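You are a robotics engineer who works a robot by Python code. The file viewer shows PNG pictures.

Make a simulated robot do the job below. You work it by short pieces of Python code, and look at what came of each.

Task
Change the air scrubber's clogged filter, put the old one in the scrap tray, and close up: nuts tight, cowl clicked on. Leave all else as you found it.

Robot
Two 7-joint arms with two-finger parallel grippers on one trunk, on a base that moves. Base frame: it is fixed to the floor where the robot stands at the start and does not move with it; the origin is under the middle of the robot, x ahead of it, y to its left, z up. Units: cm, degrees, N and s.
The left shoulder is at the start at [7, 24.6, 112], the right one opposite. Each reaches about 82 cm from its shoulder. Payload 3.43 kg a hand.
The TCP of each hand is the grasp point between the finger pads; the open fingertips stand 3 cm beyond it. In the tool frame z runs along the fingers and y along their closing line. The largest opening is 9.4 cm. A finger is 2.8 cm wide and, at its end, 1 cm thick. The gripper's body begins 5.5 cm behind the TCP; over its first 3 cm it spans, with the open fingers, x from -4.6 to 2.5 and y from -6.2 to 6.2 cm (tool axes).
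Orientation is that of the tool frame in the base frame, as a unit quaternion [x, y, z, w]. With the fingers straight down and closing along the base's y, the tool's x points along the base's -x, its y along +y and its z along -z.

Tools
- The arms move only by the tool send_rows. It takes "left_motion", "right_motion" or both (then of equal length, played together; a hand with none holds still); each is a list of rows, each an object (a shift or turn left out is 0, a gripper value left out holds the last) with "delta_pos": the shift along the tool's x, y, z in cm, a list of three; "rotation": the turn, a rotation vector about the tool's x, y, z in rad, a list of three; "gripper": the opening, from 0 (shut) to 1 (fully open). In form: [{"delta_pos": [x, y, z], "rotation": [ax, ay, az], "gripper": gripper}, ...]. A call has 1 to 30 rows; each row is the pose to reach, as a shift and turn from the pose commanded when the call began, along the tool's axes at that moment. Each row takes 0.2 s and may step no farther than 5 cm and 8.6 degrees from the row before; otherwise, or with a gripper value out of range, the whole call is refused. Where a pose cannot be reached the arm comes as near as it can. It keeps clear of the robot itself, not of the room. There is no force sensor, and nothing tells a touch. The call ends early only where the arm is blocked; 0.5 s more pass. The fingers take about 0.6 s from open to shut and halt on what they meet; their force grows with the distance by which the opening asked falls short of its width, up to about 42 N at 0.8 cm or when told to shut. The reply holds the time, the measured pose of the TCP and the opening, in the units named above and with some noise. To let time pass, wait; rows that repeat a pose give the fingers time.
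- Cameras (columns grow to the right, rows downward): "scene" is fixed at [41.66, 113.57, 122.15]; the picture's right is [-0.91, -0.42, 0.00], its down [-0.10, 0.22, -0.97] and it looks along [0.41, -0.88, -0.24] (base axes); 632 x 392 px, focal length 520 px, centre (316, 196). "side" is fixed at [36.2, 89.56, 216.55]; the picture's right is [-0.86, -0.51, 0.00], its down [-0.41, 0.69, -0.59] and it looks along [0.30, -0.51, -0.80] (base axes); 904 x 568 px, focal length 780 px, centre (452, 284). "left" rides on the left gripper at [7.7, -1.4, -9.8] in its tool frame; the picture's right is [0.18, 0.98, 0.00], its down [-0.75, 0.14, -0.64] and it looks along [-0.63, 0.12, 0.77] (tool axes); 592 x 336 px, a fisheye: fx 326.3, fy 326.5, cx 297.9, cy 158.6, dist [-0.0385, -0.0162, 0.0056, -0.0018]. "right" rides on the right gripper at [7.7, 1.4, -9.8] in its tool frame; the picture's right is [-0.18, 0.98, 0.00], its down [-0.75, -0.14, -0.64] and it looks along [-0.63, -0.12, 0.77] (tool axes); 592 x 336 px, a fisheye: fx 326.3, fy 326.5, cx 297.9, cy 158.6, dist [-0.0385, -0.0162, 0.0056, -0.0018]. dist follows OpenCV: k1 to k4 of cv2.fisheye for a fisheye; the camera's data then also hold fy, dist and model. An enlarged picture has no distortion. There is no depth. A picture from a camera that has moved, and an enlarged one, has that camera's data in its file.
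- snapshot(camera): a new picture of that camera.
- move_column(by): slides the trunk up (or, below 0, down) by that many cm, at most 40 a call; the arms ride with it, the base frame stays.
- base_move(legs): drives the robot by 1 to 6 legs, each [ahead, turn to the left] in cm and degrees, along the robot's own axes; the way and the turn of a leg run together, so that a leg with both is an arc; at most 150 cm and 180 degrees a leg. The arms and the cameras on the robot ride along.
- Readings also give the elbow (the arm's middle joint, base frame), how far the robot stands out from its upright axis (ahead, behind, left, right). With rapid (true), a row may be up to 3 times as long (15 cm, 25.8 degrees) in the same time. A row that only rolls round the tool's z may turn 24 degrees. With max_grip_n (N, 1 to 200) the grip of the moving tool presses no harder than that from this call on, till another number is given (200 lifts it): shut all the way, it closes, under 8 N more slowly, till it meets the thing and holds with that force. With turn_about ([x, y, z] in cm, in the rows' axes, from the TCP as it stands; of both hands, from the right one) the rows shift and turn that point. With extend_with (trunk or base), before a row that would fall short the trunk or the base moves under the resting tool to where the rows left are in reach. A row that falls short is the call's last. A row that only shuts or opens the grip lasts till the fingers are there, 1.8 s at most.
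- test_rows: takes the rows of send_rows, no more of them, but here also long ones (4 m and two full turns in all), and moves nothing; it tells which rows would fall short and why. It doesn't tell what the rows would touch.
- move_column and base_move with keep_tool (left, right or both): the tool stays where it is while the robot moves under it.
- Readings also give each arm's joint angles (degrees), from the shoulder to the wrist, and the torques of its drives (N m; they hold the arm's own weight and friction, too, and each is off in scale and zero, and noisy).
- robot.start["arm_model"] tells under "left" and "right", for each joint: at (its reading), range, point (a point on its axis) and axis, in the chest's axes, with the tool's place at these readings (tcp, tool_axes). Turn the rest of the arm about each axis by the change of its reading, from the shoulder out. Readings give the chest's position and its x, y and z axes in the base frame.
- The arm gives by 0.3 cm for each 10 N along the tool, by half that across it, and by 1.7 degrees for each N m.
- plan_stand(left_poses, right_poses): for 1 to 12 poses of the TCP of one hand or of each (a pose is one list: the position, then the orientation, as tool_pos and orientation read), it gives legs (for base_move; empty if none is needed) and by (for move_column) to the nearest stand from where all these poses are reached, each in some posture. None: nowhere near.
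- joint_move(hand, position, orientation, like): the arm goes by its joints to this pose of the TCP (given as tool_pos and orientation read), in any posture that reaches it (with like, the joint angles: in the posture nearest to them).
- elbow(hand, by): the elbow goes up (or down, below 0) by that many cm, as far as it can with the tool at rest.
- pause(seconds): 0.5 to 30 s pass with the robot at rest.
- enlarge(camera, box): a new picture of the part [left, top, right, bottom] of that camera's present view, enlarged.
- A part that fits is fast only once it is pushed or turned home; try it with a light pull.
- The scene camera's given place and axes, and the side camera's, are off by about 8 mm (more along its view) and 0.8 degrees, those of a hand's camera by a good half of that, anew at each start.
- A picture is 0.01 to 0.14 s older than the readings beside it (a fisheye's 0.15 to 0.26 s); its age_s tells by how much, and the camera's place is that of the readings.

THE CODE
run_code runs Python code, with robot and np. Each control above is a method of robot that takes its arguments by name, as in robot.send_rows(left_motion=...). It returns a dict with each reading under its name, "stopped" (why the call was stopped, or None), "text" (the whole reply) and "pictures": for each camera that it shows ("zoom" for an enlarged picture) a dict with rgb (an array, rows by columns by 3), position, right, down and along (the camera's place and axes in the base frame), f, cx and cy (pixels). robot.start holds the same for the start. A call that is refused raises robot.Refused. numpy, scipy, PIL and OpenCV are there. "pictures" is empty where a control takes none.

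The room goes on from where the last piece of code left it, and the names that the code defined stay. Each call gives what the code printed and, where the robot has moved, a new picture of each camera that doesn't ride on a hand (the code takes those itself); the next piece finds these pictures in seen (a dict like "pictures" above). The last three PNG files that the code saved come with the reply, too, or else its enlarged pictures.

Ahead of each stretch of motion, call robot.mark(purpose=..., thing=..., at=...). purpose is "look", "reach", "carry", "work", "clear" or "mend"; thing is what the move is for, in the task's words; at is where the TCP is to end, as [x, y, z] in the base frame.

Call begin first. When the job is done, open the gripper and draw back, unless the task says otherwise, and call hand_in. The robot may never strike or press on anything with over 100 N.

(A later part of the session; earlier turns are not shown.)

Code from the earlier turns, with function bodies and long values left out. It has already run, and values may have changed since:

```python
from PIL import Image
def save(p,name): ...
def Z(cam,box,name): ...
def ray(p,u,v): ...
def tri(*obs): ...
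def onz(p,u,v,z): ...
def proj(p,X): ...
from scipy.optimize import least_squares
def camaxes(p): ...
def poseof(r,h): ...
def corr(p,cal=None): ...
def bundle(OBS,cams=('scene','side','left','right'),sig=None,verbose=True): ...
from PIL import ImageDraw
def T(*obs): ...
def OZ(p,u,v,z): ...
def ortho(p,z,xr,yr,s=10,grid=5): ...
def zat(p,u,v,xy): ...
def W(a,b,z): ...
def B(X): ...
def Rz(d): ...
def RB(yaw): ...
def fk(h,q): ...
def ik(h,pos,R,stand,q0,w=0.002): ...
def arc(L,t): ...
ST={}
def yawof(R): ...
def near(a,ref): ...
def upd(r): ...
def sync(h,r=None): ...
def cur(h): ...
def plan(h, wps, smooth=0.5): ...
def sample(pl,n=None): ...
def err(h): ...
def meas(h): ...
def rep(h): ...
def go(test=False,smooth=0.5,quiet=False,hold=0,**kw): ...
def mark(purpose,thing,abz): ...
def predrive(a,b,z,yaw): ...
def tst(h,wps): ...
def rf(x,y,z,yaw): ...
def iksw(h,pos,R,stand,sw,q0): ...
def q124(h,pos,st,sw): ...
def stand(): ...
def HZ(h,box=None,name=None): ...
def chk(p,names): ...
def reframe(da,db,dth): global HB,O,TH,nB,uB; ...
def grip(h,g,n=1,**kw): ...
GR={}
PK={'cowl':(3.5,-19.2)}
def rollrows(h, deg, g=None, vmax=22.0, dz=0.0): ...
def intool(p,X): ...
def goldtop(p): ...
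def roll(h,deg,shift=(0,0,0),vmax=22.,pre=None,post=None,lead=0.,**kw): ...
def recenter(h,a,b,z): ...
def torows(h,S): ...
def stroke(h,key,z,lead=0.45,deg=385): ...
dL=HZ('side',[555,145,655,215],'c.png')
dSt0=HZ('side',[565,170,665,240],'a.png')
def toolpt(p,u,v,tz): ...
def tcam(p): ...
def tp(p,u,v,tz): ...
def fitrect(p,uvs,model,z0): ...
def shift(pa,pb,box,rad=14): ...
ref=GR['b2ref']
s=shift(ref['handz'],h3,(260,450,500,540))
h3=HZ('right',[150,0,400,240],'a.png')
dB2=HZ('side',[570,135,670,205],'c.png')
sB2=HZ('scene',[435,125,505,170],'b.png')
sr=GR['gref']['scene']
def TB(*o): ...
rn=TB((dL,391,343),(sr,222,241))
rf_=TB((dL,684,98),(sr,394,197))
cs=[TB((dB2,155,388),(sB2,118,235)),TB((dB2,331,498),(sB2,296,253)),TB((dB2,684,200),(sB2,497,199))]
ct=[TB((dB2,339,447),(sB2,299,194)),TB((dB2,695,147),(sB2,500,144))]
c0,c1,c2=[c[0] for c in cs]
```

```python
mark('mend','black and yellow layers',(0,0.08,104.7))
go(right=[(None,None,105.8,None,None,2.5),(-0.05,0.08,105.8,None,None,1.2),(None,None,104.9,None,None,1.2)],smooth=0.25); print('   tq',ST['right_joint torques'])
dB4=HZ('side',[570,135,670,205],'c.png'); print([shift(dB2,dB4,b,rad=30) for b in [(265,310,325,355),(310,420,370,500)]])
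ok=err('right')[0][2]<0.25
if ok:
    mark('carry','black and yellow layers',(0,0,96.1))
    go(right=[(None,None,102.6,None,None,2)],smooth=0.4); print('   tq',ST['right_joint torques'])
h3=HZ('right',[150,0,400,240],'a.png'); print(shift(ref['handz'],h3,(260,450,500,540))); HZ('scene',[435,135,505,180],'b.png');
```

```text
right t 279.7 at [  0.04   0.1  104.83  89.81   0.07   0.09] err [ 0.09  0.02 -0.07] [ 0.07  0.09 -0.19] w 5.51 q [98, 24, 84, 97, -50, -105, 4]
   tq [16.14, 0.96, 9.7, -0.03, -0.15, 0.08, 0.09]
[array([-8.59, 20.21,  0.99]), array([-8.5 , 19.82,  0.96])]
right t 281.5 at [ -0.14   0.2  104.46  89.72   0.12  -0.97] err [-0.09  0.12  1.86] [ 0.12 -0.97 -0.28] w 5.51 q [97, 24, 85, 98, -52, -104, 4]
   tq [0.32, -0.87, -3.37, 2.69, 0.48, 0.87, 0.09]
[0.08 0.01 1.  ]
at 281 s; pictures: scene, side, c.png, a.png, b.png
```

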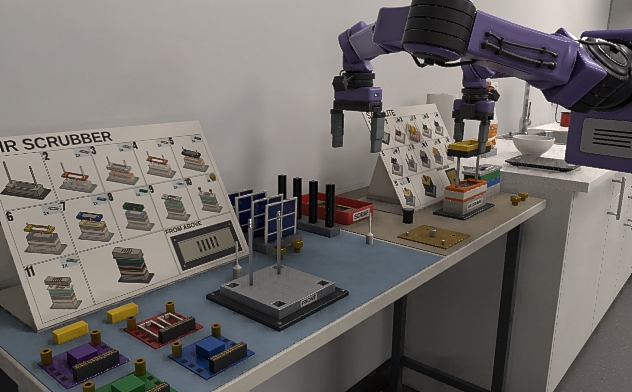

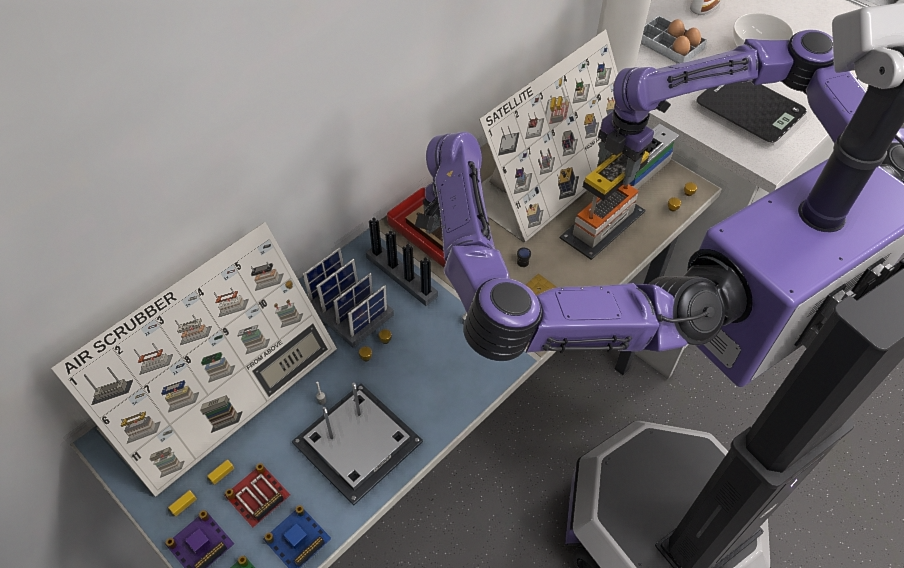

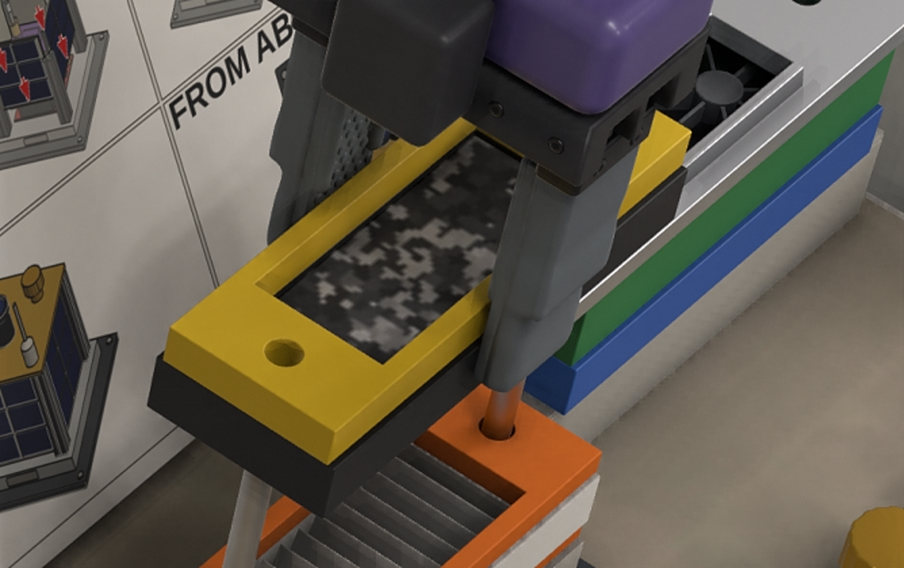

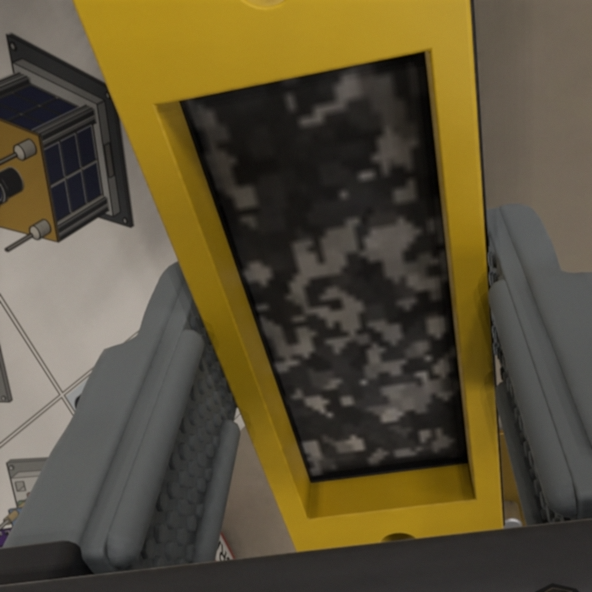

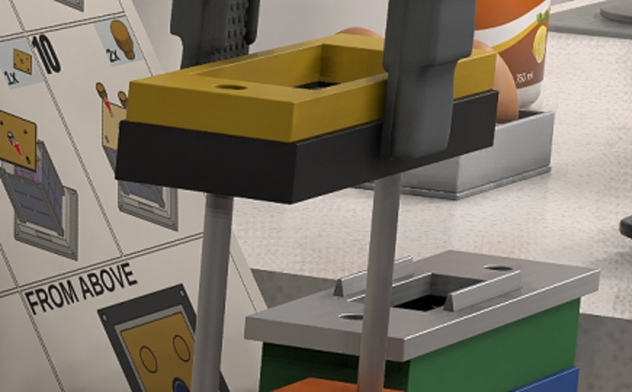

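```python
dB5=HZ('side',[570,135,670,205]); sB5=HZ('scene',[435,125,505,170])
mark('mend','black and yellow layers',(0,0.05,104.7))
go(right=[(None,None,104.75,None,None,3)],smooth=0.3,hold=2); print('   tq',ST['right_joint torques'])
dB6=HZ('side',[570,135,670,205],'c.png'); sB6=HZ('scene',[435,125,505,170],'b.png')
def delta(dA_,sA_,dB_,sB_,feat):
    # 3-D shift of a feature between two picture pairs
    out=[]
    for X,db_,sb_ in feat:
        J=np.r_[(proj(corr(dA_),[W(*(X+e)) for e in np.eye(3)*0.1])-proj(corr(dA_),W(*X))).T,(proj(corr(sA_),[W(*(X+e)) for e in np.eye(3)*0.1])-proj(corr(sA_),W(*X))).T]*10
        s1=shift(dA_,dB_,db_,rad=45); s2=shift(sA_,sB_,sb_,rad=45); m=np.r_[s1[:2],s2[:2]]
        d=np.linalg.lstsq(J,m,rcond=None)[0]; out.append(d); print('  shift',d.round(2),'res',(J@d-m).round(1),s1[2],s2[2])
    return out
F=[(np.array([-2.6,7.2,104]),(310,400,370,470),(270,140,330,215)),(np.array([-2.6,-7.6,104]),(660,92,712,150),(478,98,508,160))]
print('stuck'); delta(dB2,sB2,dB5,sB5,F); print('eased'); delta(dB2,sB2,dB6,sB6,F);
```

```text
right t 283.1 at [ -0.09   0.09 104.84  89.97   0.16   0.02] err [-0.04  0.01  0.09] [ 0.16  0.02 -0.03] w 5.51 q [98, 24, 84, 97, -50, -104, 4]
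   tq [16.77, 1.04, 9.89, 0.12, -0.12, 0.04, 0.11]
stuck
  shift [-0.15  0.28 -1.03] res [-0.1 -0.   0.1  0. ] 1.0 0.99
  shift [-0.18  0.27 -1.05] res [-0.8 -0.3  1.1  0.2] 0.64 0.75
eased
  shift [-0.08  0.29 -0.67] res [-0. -0.  0.  0.] 0.99 1.0
  shift [ 0.09 -0.06 -1.01] res [ 0.7  0.3 -0.8 -0.1] 0.65 0.65
at 283 s; pictures: scene, side, c.png, b.png
```

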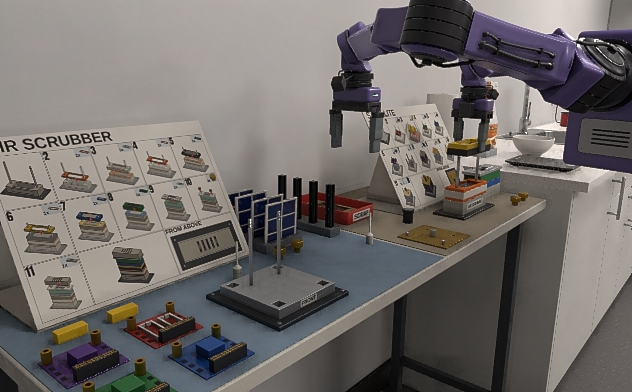

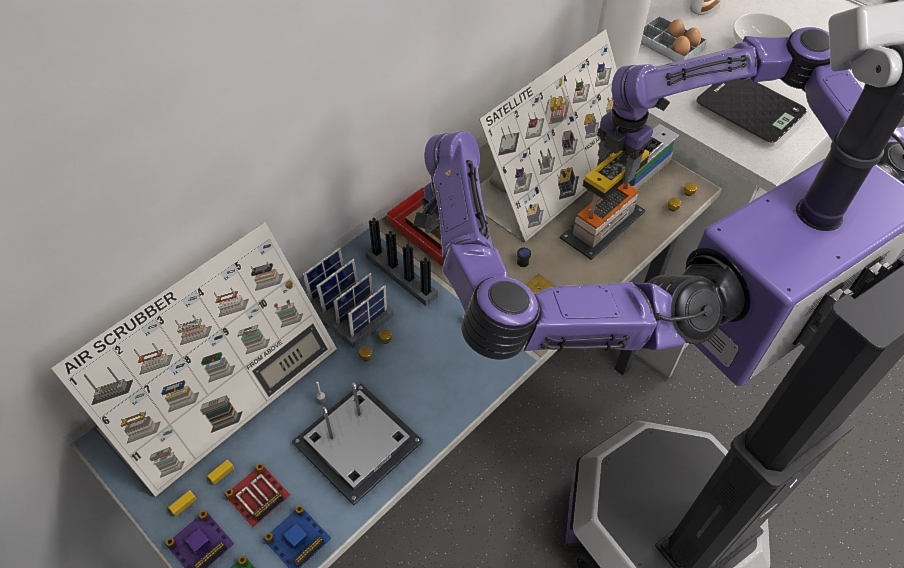

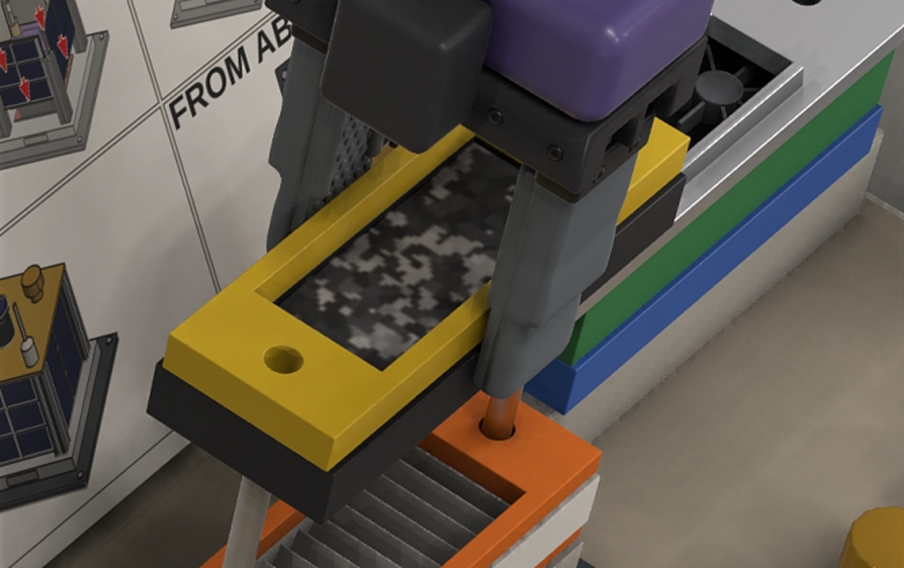

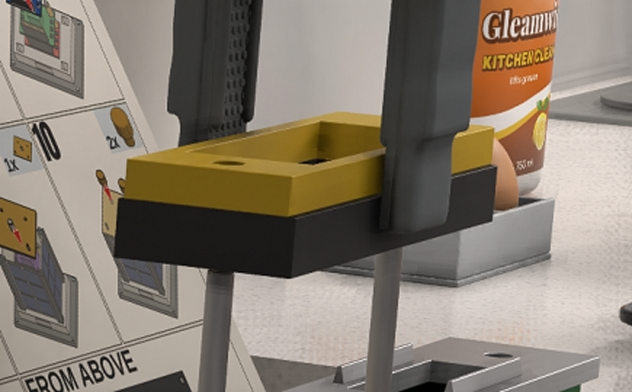

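```python
def crop(p,cx,cy,rad=30,k=5,pts=None,lines=None):
    im=Image.fromarray(np.asarray(p['rgb']).astype('uint8')).crop((int(cx-rad),int(cy-rad),int(cx+rad),int(cy+rad))).resize((2*rad*k,2*rad*k),Image.BICUBIC)
    a=np.asarray(im).astype(float); a=255*(a/255)**0.7; im=Image.fromarray(a.astype('uint8')); d=ImageDraw.Draw(im)
    f=lambda uv:((uv[0]+0.5-int(cx-rad))*k,(uv[1]+0.5-int(cy-rad))*k)
    for L in (lines or []):
        uv=proj(corr(p),[W(*x) for x in L]); d.line([f(q) for q in uv],fill=(0,255,255),width=1)
    return im
def circ(a,b,z,r): return [(a+r*np.cos(t),b+r*np.sin(t),z) for t in np.linspace(0,2*np.pi,33)]
def boxl(a,b,z0,z1,w,l):
    c=[(a-w/2,b-l/2),(a-w/2,b+l/2),(a+w/2,b+l/2),(a+w/2,b-l/2)]
    return [[(*q,z) for q in c+c[:1]] for z in (z0,z1)]+[[(*q,z0),(*q,z1)] for q in c]
def sheet(ims,cols,name):
    w,h=ims[0].size; S=Image.new('RGB',(w*cols,h*((len(ims)+cols-1)//cols)))
    for i,m in enumerate(ims): S.paste(m,(w*(i%cols),h*(i//cols)))
    S.save(name)
RL=[circ(0.02,6.24,101.88,0.3),circ(0.04,-6.2,101.88,0.3)]
sheet([crop(dL,391,350,lines=RL),crop(dL,684,105,lines=RL),crop(sr,222,255,lines=RL),crop(sr,394,210,lines=RL)],4,'a.png')
BL=boxl(0.005,0.05,101.23,102.98,5.5,15.0)
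sheet([crop(dB6,155,390,lines=BL,rad=36,k=4),crop(dB6,325,495,lines=BL,rad=36,k=4),crop(dB6,678,195,lines=BL,rad=36,k=4),crop(sB6,118,230,lines=BL,rad=36,k=4),crop(sB6,292,250,lines=BL,rad=36,k=4),crop(sB6,494,195,lines=BL,rad=36,k=4)],3,'b.png')
```

```text
at 283 s; pictures: a.png, b.png
```

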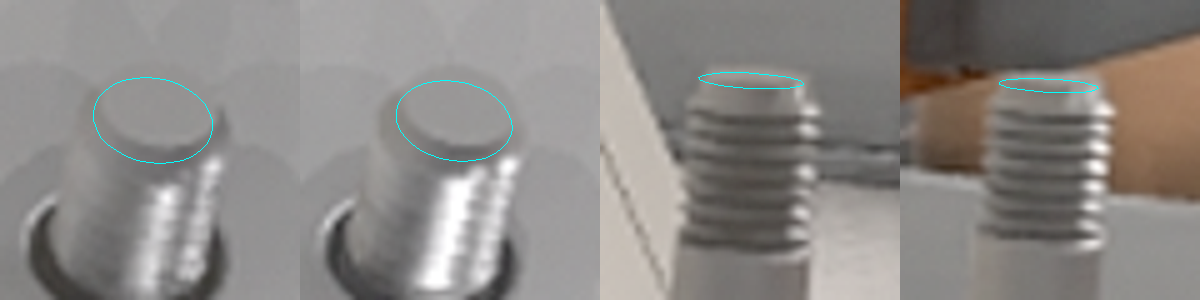

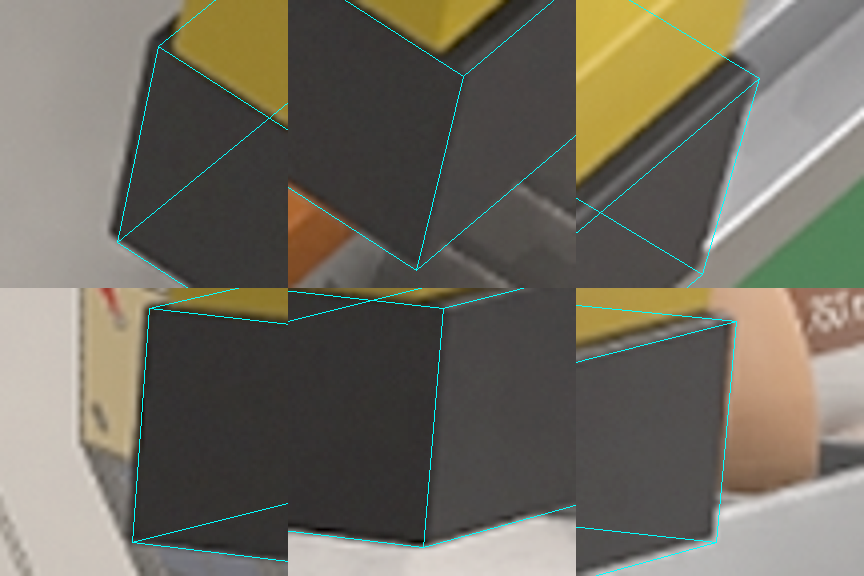

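```python
go(right=[(-0.07,-0.04,104.75,None,None,0.8),(None,None,104.0,None,None,1.0)],smooth=0.25); print('   tq',ST['right_joint torques'])
dB7=HZ('side',[570,135,670,205],'c.png'); sB7=HZ('scene',[435,125,505,170],'b.png')
F6=[(np.array([-2.6,7.2,103]),(300,425,365,500),(262,165,322,235))]
delta(dB6,sB6,dB7,sB7,F6);
```

```text
right t 284.6 at [ -0.15   0.02 103.95  89.88   0.16   0.02] err [-0.08  0.06 -0.05] [ 0.16  0.02 -0.12] w 5.51 q [98, 24, 84, 98, -51, -104, 3]
   tq [16.07, 1.12, 9.7, 0.53, -0.18, 0.08, 0.09]
  shift [-0.02 -0.11 -0.72] res [ 0.1  0.  -0.1 -0. ] 0.99 1.0
at 285 s; pictures: scene, side, c.png, b.png
```

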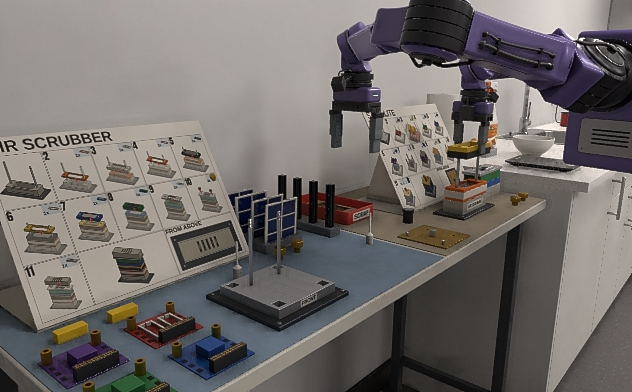

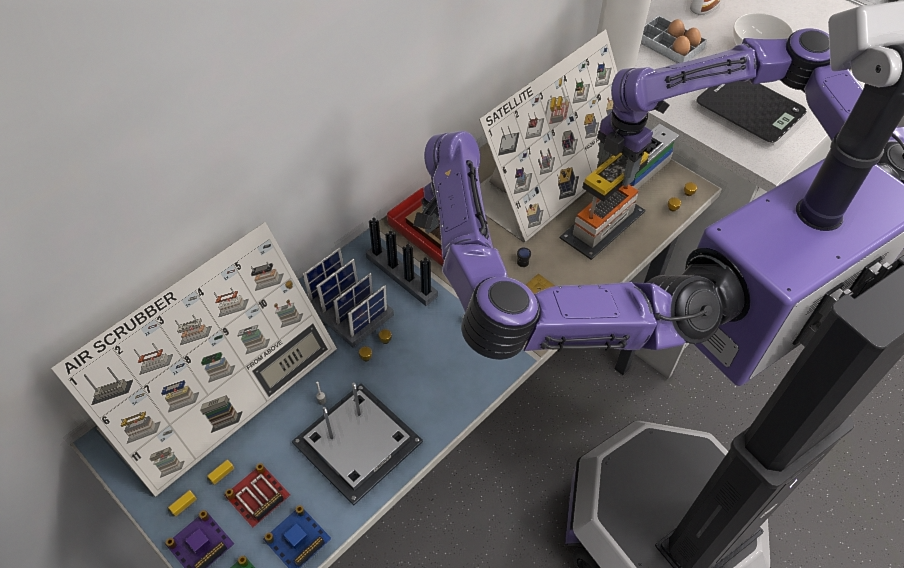

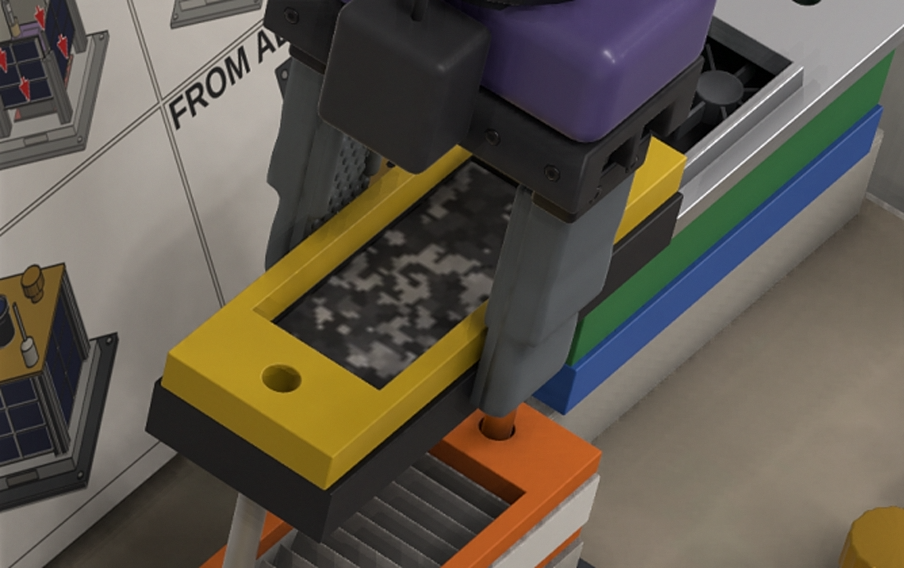

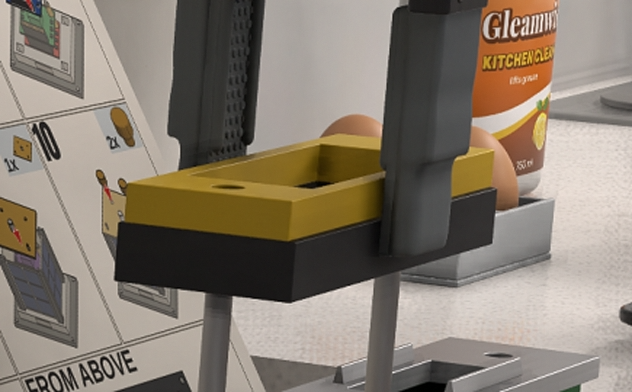

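```python
mark('carry','black and yellow layers',(0,-0.1,96.1))
go(right=[(None,-0.06,102.1,None,None,1.8)],smooth=0.4); print('   tq',ST['right_joint torques'])
h3=HZ('right',[150,0,400,240],'a.png'); s=shift(ref['handz'],h3,(150,80,200,130)); print(s)
if err('right')[0][2]<0.3 and abs(s[0])<3 and abs(s[1])<3:
    go(right=[(None,-0.12,97,None,None,3.5),(None,None,96.05,None,None,1.5)],smooth=0.5,hold=1); print('   tq',ST['right_joint torques'])
HZ('side',[565,170,665,240],'c.png'); HZ('scene',[430,150,510,205],'b.png');
```

```text
right t 286.6 at [ -0.1   -0.13 102.    89.88   0.16   0.02] err [-0.03 -0.07 -0.1 ] [ 0.16  0.02 -0.12] w 5.51 q [95, 25, 84, 98, -55, -102, 3]
   tq [15.76, 1.1, 9.0, 0.85, -0.02, -0.27, 0.07]
[-0.55  0.38  0.97]
right t 289.4 at [-0.22 -0.01 96.   89.88  0.16  0.02] err [-0.15  0.11 -0.05] [ 0.16  0.02 -0.12] w 5.51 q [88, 24, 81, 96, -63, -96, 0]
   tq [15.98, 0.54, 9.49, 1.17, -0.03, -0.06, 0.18]
at 289 s; pictures: scene, side, a.png, c.png, b.png
```

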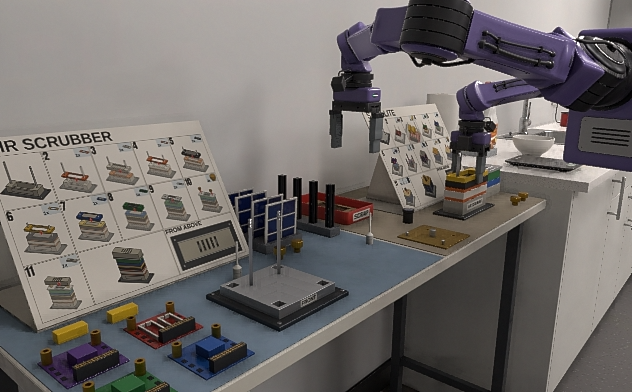

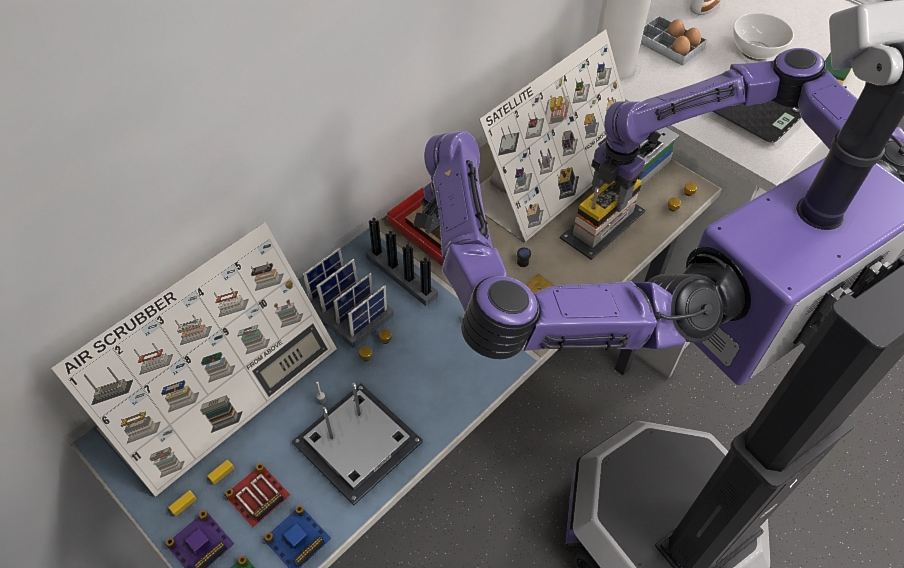

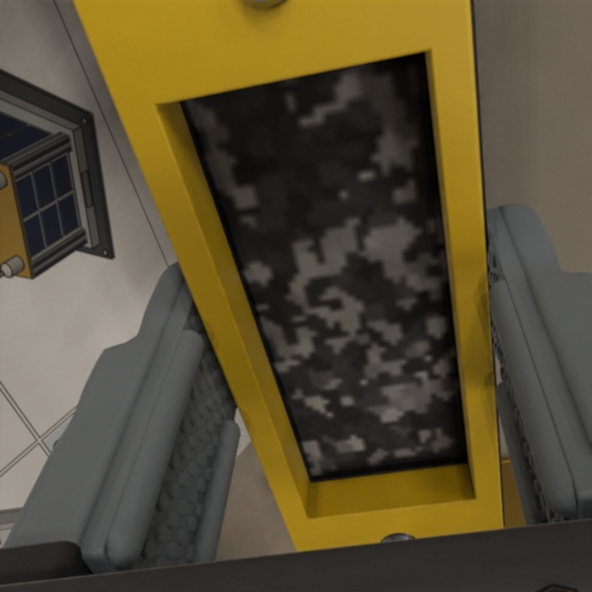

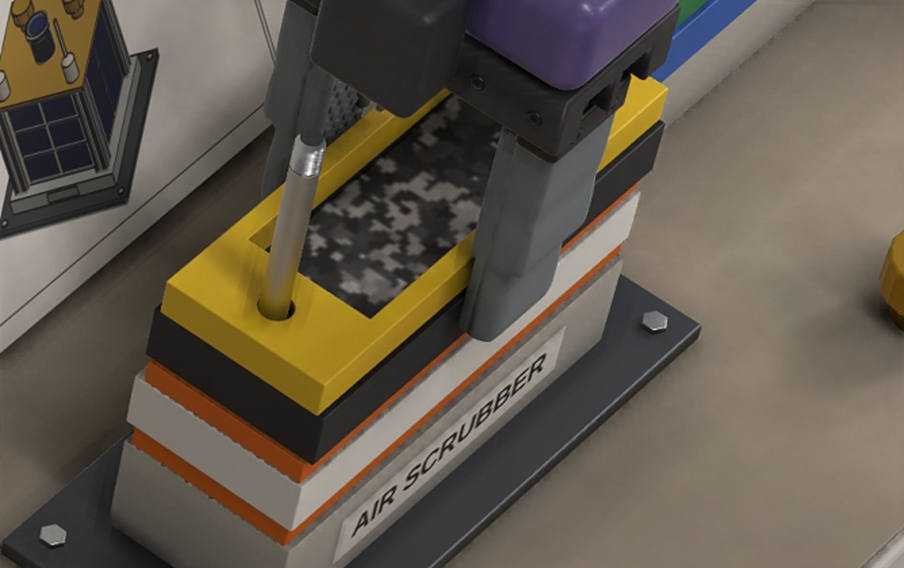

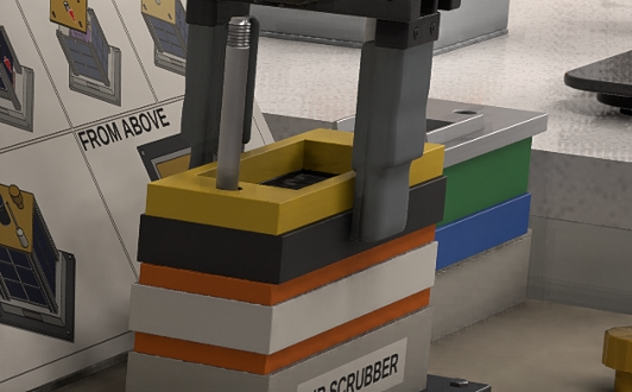

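```python
mark('clear','black and yellow layers',(0,-0.1,100.5))
go(right=[(None,None,96.0,None,0.8,1)],smooth=0.2,hold=1,quiet=True)
wp=[(0,-0.1,101,90,None,9),(0,-12,101,90,None,13),(3.4,-19.3,100,90,None,12),(3.4,-19.3,91,90,None,9),(3.4,-19.3,89.4,90,None,3)]
r=go(test=True,right=wp); assert 'every row' in r['text']
mark('reach','top plate, green and blue layers',(3.4,-19.3,89.3))
go(right=wp,smooth=0.6,hold=2); print('   tq',ST['right_joint torques'])
hb=HZ('right',None,'a.png'); print(shift(PK['b1']['hand'],hb,(185,14,260,50)),shift(PK['b1']['hand'],hb,(180,120,345,175)),shift(GR['b1ref']['hand'],hb,(185,14,260,50)),shift(GR['b1ref']['hand'],hb,(180,120,345,175)))
HZ('side',[600,110,700,180],'c.png');
```

```text
21 rows; every row is in reach
right t 295.9 at [  3.45 -19.3   89.22  89.88   0.16   0.02] err [ 0.05 -0.   -0.18] [ 0.16  0.02 -0.12] w 7.51 q [78, 43, 84, 86, -71, -90, -30]
   tq [16.31, 1.22, 8.88, 1.92, -0.15, 0.03, 0.13]
[3.19 4.82 0.99] [0.89 1.31 0.99] [2.34 7.71 0.95] [1.08 4.37 0.97]
at 296 s; pictures: scene, side, a.png, c.png
```

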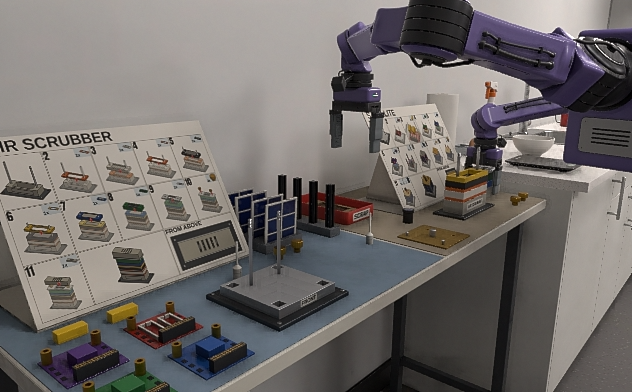

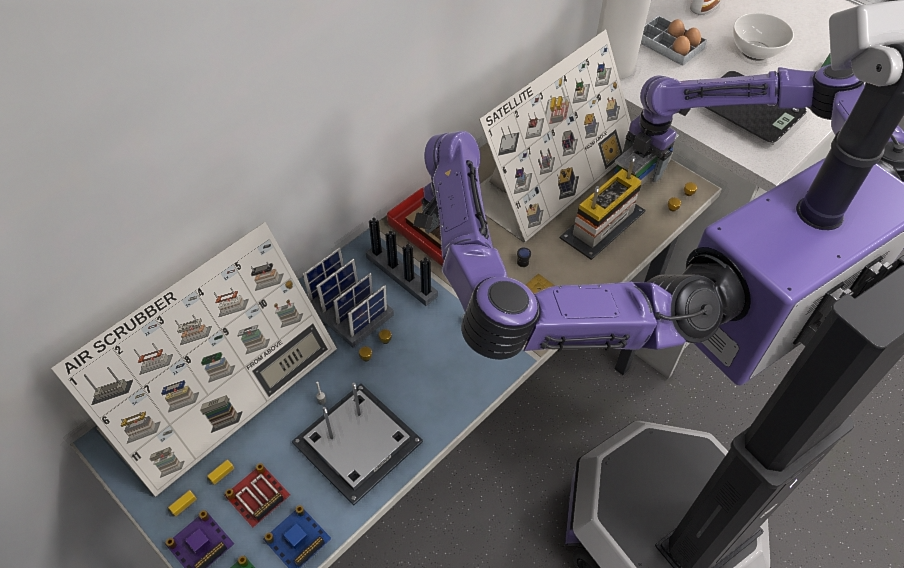

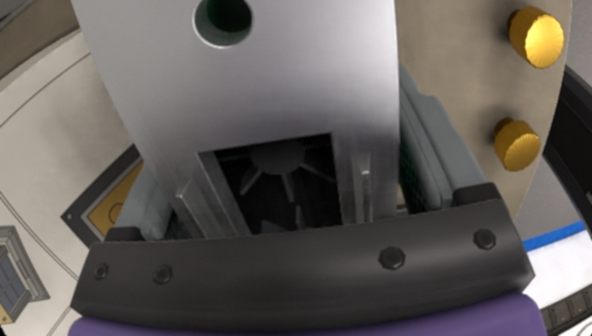

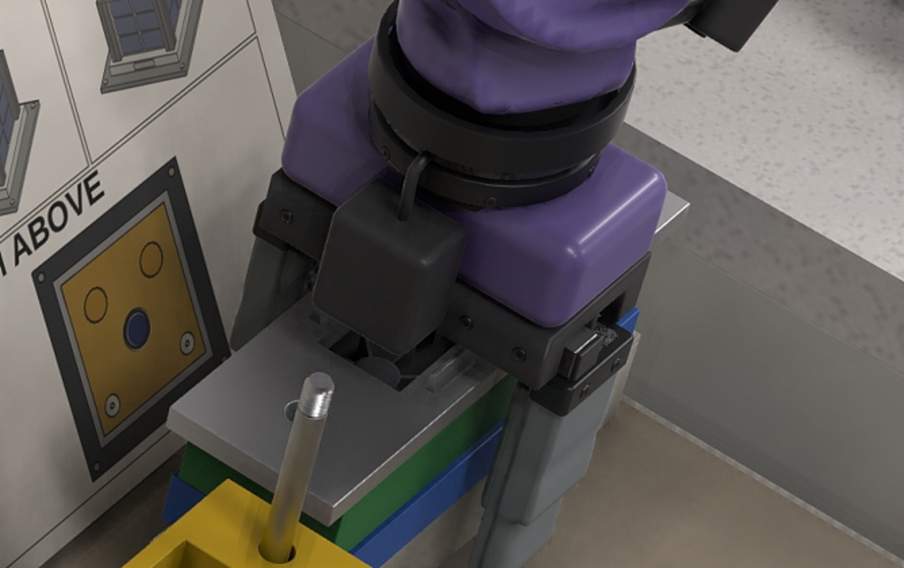

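```python
grip('right',0,n=2,max_grip_n=42)
hb2=HZ('right',None); print(shift(GR['b1ref']['hand'],hb2,(185,14,260,50)),shift(GR['b1ref']['hand'],hb2,(180,120,345,175)))
assert 5.9<ST['right_width']<6.15
mark('carry','top plate, green and blue layers',(0,-0.1,96.4))
go(right=[(None,None,90.5,None,None,2)],smooth=0.4); print('   tq',ST['right_joint torques']); HZ('scene',[455,160,515,200],'a.png')
wp=[(3.4,-19.3,104.4,90,None,8),(0,-3,104.4,90,None,8),(-0.05,-0.1,104.2,90,None,5),(-0.05,-0.1,103.3,90,None,2)]
r=go(test=True,right=wp); assert 'every row' in r['text']
go(right=wp,smooth=0.9,hold=3); print('   tq',ST['right_joint torques'])
dC1=HZ('side',[570,135,670,205],'c.png'); sC1=HZ('scene',[435,125,505,170],'b.png')
```

```text
right t 296.7 at [  3.44 -19.27  89.22  89.88   0.16   0.02] err [ 0.04  0.03 -0.18] [ 0.16  0.02 -0.12] w 6.04 q [78, 43, 84, 86, -71, -90, -30]
   tq [16.6, 1.67, 8.7, 2.34, -0.06, 0.04, 0.23]
[2.11 6.94 0.95] [1.25 4.76 0.97]
right t 298.1 at [  3.34 -19.33  90.24  89.88   0.14   0.18] err [-0.06 -0.03 -0.26] [ 0.14  0.18 -0.12] w 6.04 q [80, 43, 84, 87, -70, -91, -29]
   tq [18.61, 1.59, 10.36, 1.81, -0.03, -0.06, 0.1]
27 rows; every row is in reach
right t 305.0 at [  0.04  -0.04 103.31  89.88   0.07   0.09] err [0.09 0.06 0.01] [ 0.07  0.09 -0.12] w 6.04 q [97, 24, 83, 97, -52, -103, 3]
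   tq [17.78, 1.84, 10.83, 0.35, -0.09, 0.03, 0.09]
at 305 s; pictures: scene, side, a.png, c.png, b.png
```

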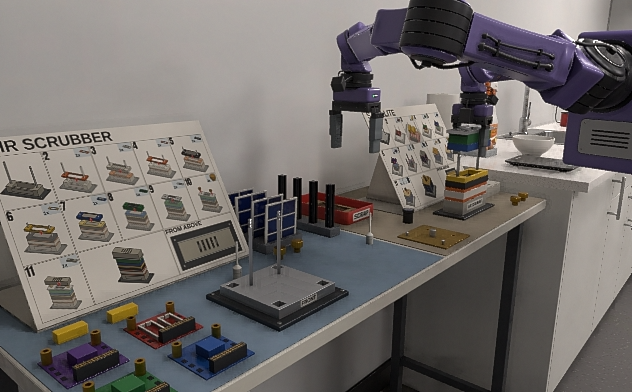

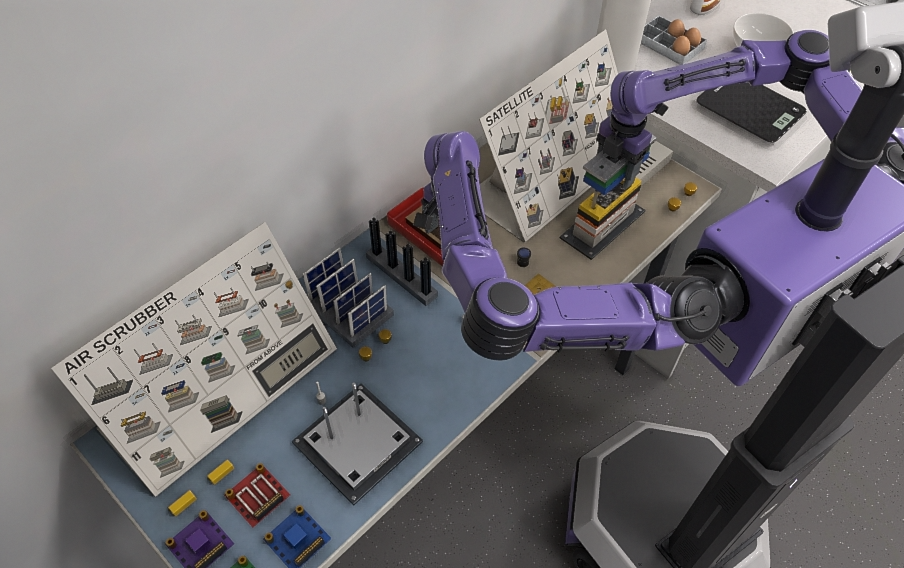

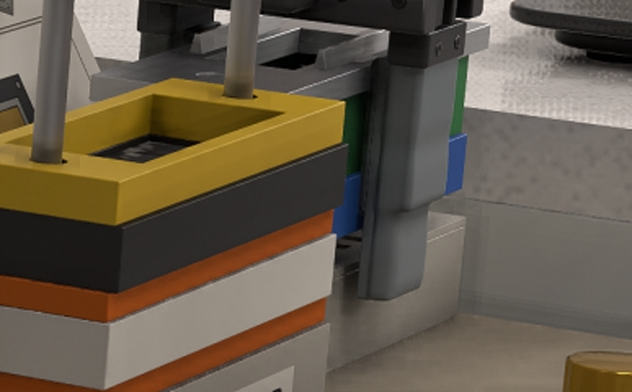

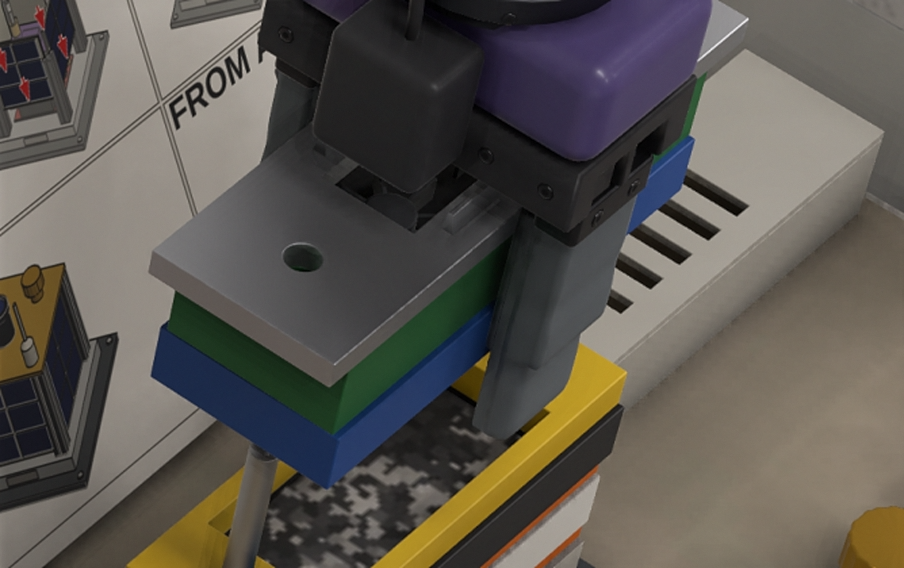

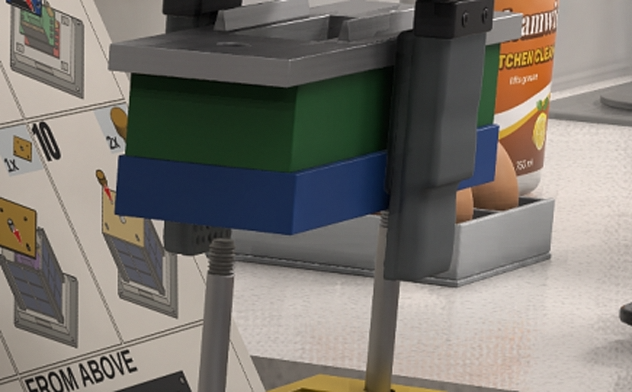

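```python
from scipy.ndimage import map_coordinates,gaussian_filter
def edgefit(pics,v0,w=5.5,l=15.0,h=1.75,it=4,edges=None):
    # v=(a,b,z of bottom,yaw deg)
    hw,hl=w/2,l/2
    E=edges or [((hw,hl,0.2),(hw,hl,h-0.2)),((hw-0.3,hl,0),(-hw+0.3,hl,0)),((-hw,hl,0.2),(-hw,hl,h-0.2)),((-hw,hl-0.3,0),(-hw,2.8,0)),((-hw,-hl,0.2),(-hw,-hl,h-0.2))]
    ims=[np.stack([gaussian_filter(np.asarray(p['rgb'])[...,c].astype(float),0.8) for c in range(3)]) for p in pics]; qs=[corr(p) for p in pics]
    def P(v,x): y=(Rz(v[3])@np.array(x).T).T+v[:3]; return np.array([W(*k) for k in y])
    v=np.array(v0,float)
    for k in range(it):
        obs=[]; R_=5 if k<2 else 2.5
        for im,q in zip(ims,qs):
            for e0,e1 in E:
                xs=np.linspace(e0,e1,12); uv=proj(q,P(v,xs)); t=uv[-1]-uv[0]; t/=np.linalg.norm(t); n=np.array([-t[1],t[0]]); s=np.arange(-R_,R_+.01,0.1)
                prof=np.zeros(len(s))
                for u_ in uv:
                    pts=u_[None]+s[:,None]*n; val=np.stack([map_coordinates(c,[pts[:,1],pts[:,0]],order=3,mode='nearest') for c in im]); g=np.linalg.norm(np.gradient(val,axis=1),axis=0); prof+=g/(g.max()+1e-6)
                obs.append((q,xs[[5,6]],n,(uv[[5,6]].mean(0))@n+s[prof.argmax()]))
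        f=lambda v:np.array([proj(q,P(v,x)).mean(0)@n-d for q,x,n,d in obs])
        r=least_squares(f,v,loss='soft_l1',f_scale=0.7); v=r.x
    return v.round(3),r.fun.round(1)
print('black tip-stuck',*edgefit([dB2,sB2],(0.1,-0.24,101.9,0)))
print('black shoulder ',*edgefit([dB5,sB5],(-0.03,0.04,100.87,0)))
print('black eased    ',*edgefit([dB6,sB6],(0.04,0.05,101.23,0)))
print('black through  ',*edgefit([dB7,sB7],(0.03,-0.06,100.5,0)))
print('blue',*edgefit([dC1,sC1],(0.05,0.05,102.5,0)))
```

```text
black tip-stuck [  0.118  -0.266 101.904   0.129] [ 2.5  0.  -0.7  0.2  0.1  1.4  0.1 -1.3 -0.2 -0.6]
black shoulder  [ -0.024   0.011 100.89    0.129] [ 2.5  0.1 -0.5  0.2  0.1  1.5  0.5 -1.1 -0.9 -0.5]
black eased     [  0.03    0.036 101.23    0.152] [ 2.5  0.1 -0.7  0.   0.1  1.5 -0.2 -1.   0.1 -0.4]
black through   [  0.018  -0.066 100.505   0.122] [ 2.4  0.  -0.8  0.2  0.1  1.2 -0.1 -1.3 -0.  -0.5]
blue [  0.089   0.075 102.501   0.051] [ 2.5  0.2 -0.4 -0.1  0.1  1.2 -0.1 -1.1  0.  -0.4]
at 305 s; pictures: none, as the robot has not moved
```

```python
c=cur('right')
go(right=[(c[0]-0.075,c[1]-0.17,c[2]-0.15,None,None,0.8),(None,None,102.1,None,None,1.2)],smooth=0.3,hold=1); print('   tq',ST['right_joint torques'])
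dC2=HZ('side',[570,135,670,205],'c.png'); sC2=HZ('scene',[435,125,505,170],'b.png')
v,res=edgefit([dC2,sC2],(0.01,-0.1,101.3,0)); print(v,res)
```

```text
right t 307.3 at [ -0.08  -0.18 102.08  89.88   0.14   0.18] err [ 0.04  0.09 -0.02] [ 0.14  0.18 -0.12] w 6.04 q [96, 25, 82, 98, -54, -102, 2]
   tq [17.19, 1.32, 10.37, 0.48, 0.01, -0.15, 0.1]
[ -0.078  -0.125 101.352   0.039] [ 2.5  0.1 -0.5 -0.   0.1  1.2 -0.1 -1.3 -0.  -0.4]
at 307 s; pictures: scene, side, c.png, b.png
```

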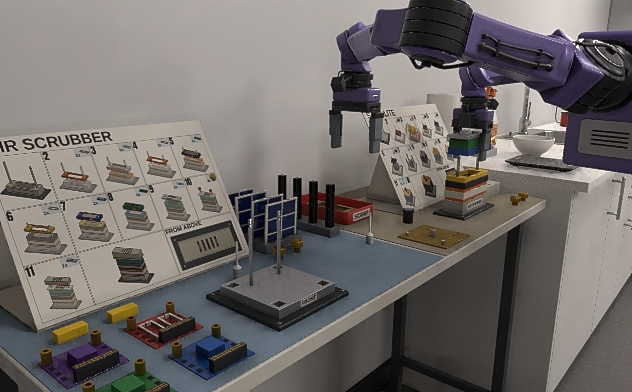

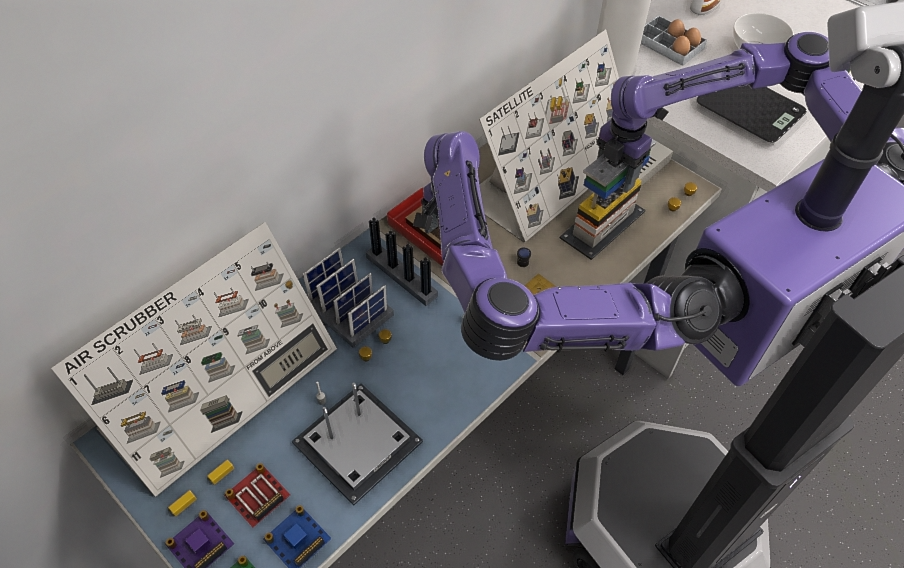

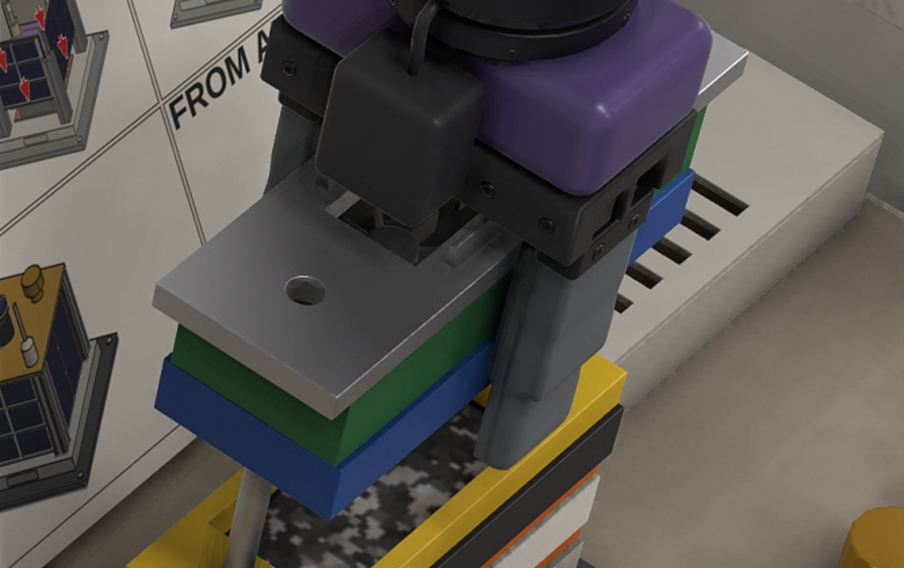

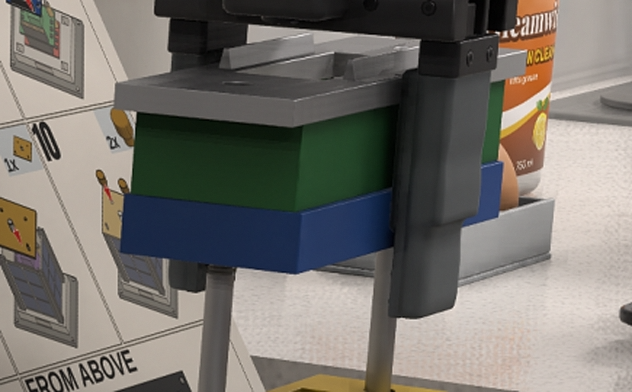

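```python
c=cur('right')
def guarded(h,zs,thr=0.25,v=1.6):
    for z in zs:
        go(smooth=0.25,**{h:[(None,None,z,None,None,v)]}); print('   tq',ST[h+'_joint torques'])
        if err(h)[0][2]>thr: print('BLOCKED'); return False
    return True
go(right=[(c[0]+0.075,c[1]+0.02,c[2]-0.1,None,None,0.8),(None,None,101.15,None,None,1.2)],smooth=0.25); print('   tq',ST['right_joint torques'])
if err('right')[0][2]<0.25: guarded('right',[100.3,99.3,97.7,96.7])
dC3=HZ('side',[565,160,665,230],'c.png'); sC3=HZ('scene',[430,135,510,190],'b.png'); HZ('right',None,'a.png');
```

```text
right t 308.7 at [ -0.19  -0.25 101.62  89.72   0.02  -0.16] err [-0.14 -0.    0.47] [ 0.02 -0.16 -0.28] w 6.04 q [96, 25, 82, 98, -54, -101, 2]
   tq [12.7, -0.06, 6.59, 1.62, 0.17, 0.58, 0.13]
at 309 s; pictures: scene, side, c.png, b.png, a.png
```

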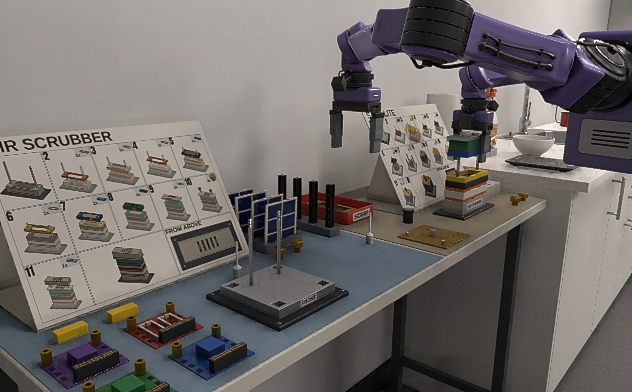

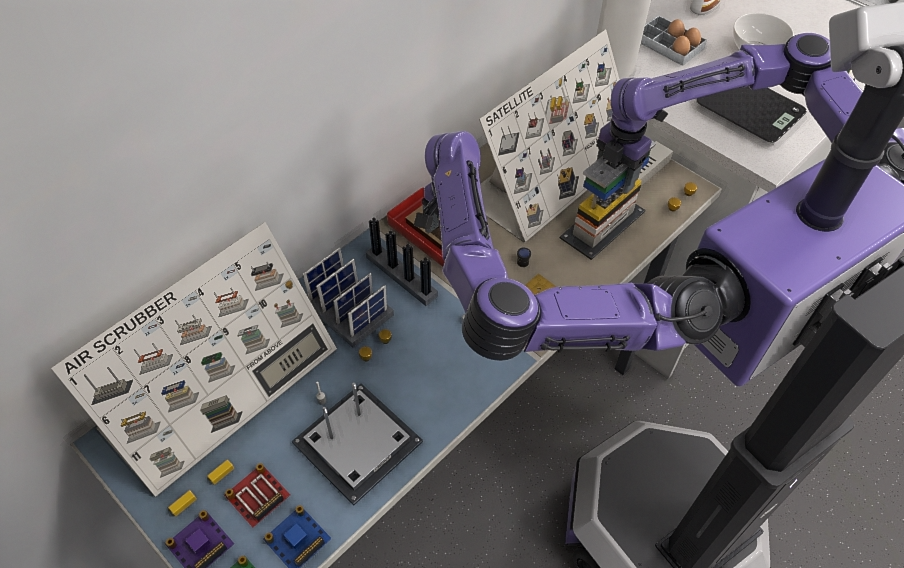

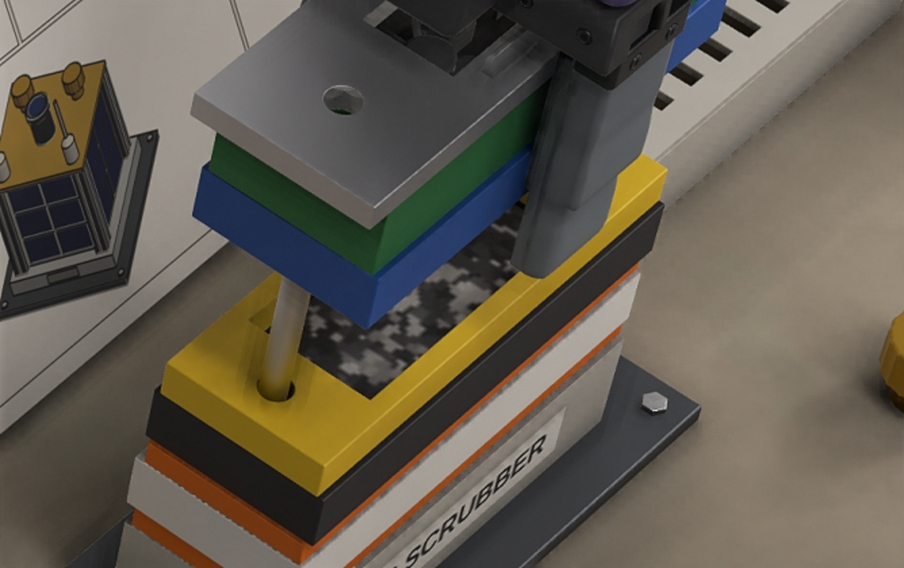

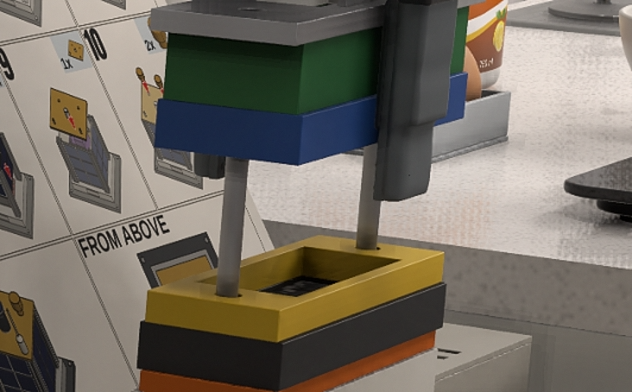

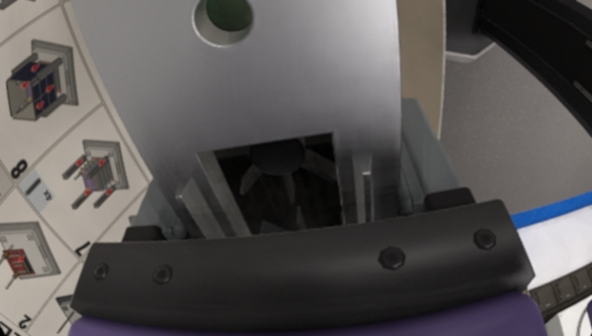

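```python
def where(z,**kw):
    d=HZ('side',[570,135,670,205]); s=HZ('scene',[435,125,505,170]); v,res=edgefit([d,s],(0.0,-0.1,z,0),**kw); print('part at',v,res); return v
v=where(100.88)
```

```text
part at [ -0.056  -0.15  100.906   0.038] [ 2.5  0.2 -0.4 -0.   0.1  1.2  0.1 -1.1 -0.2 -0.3]
at 309 s; pictures: 418_zoom.png, 419_zoom.png
```

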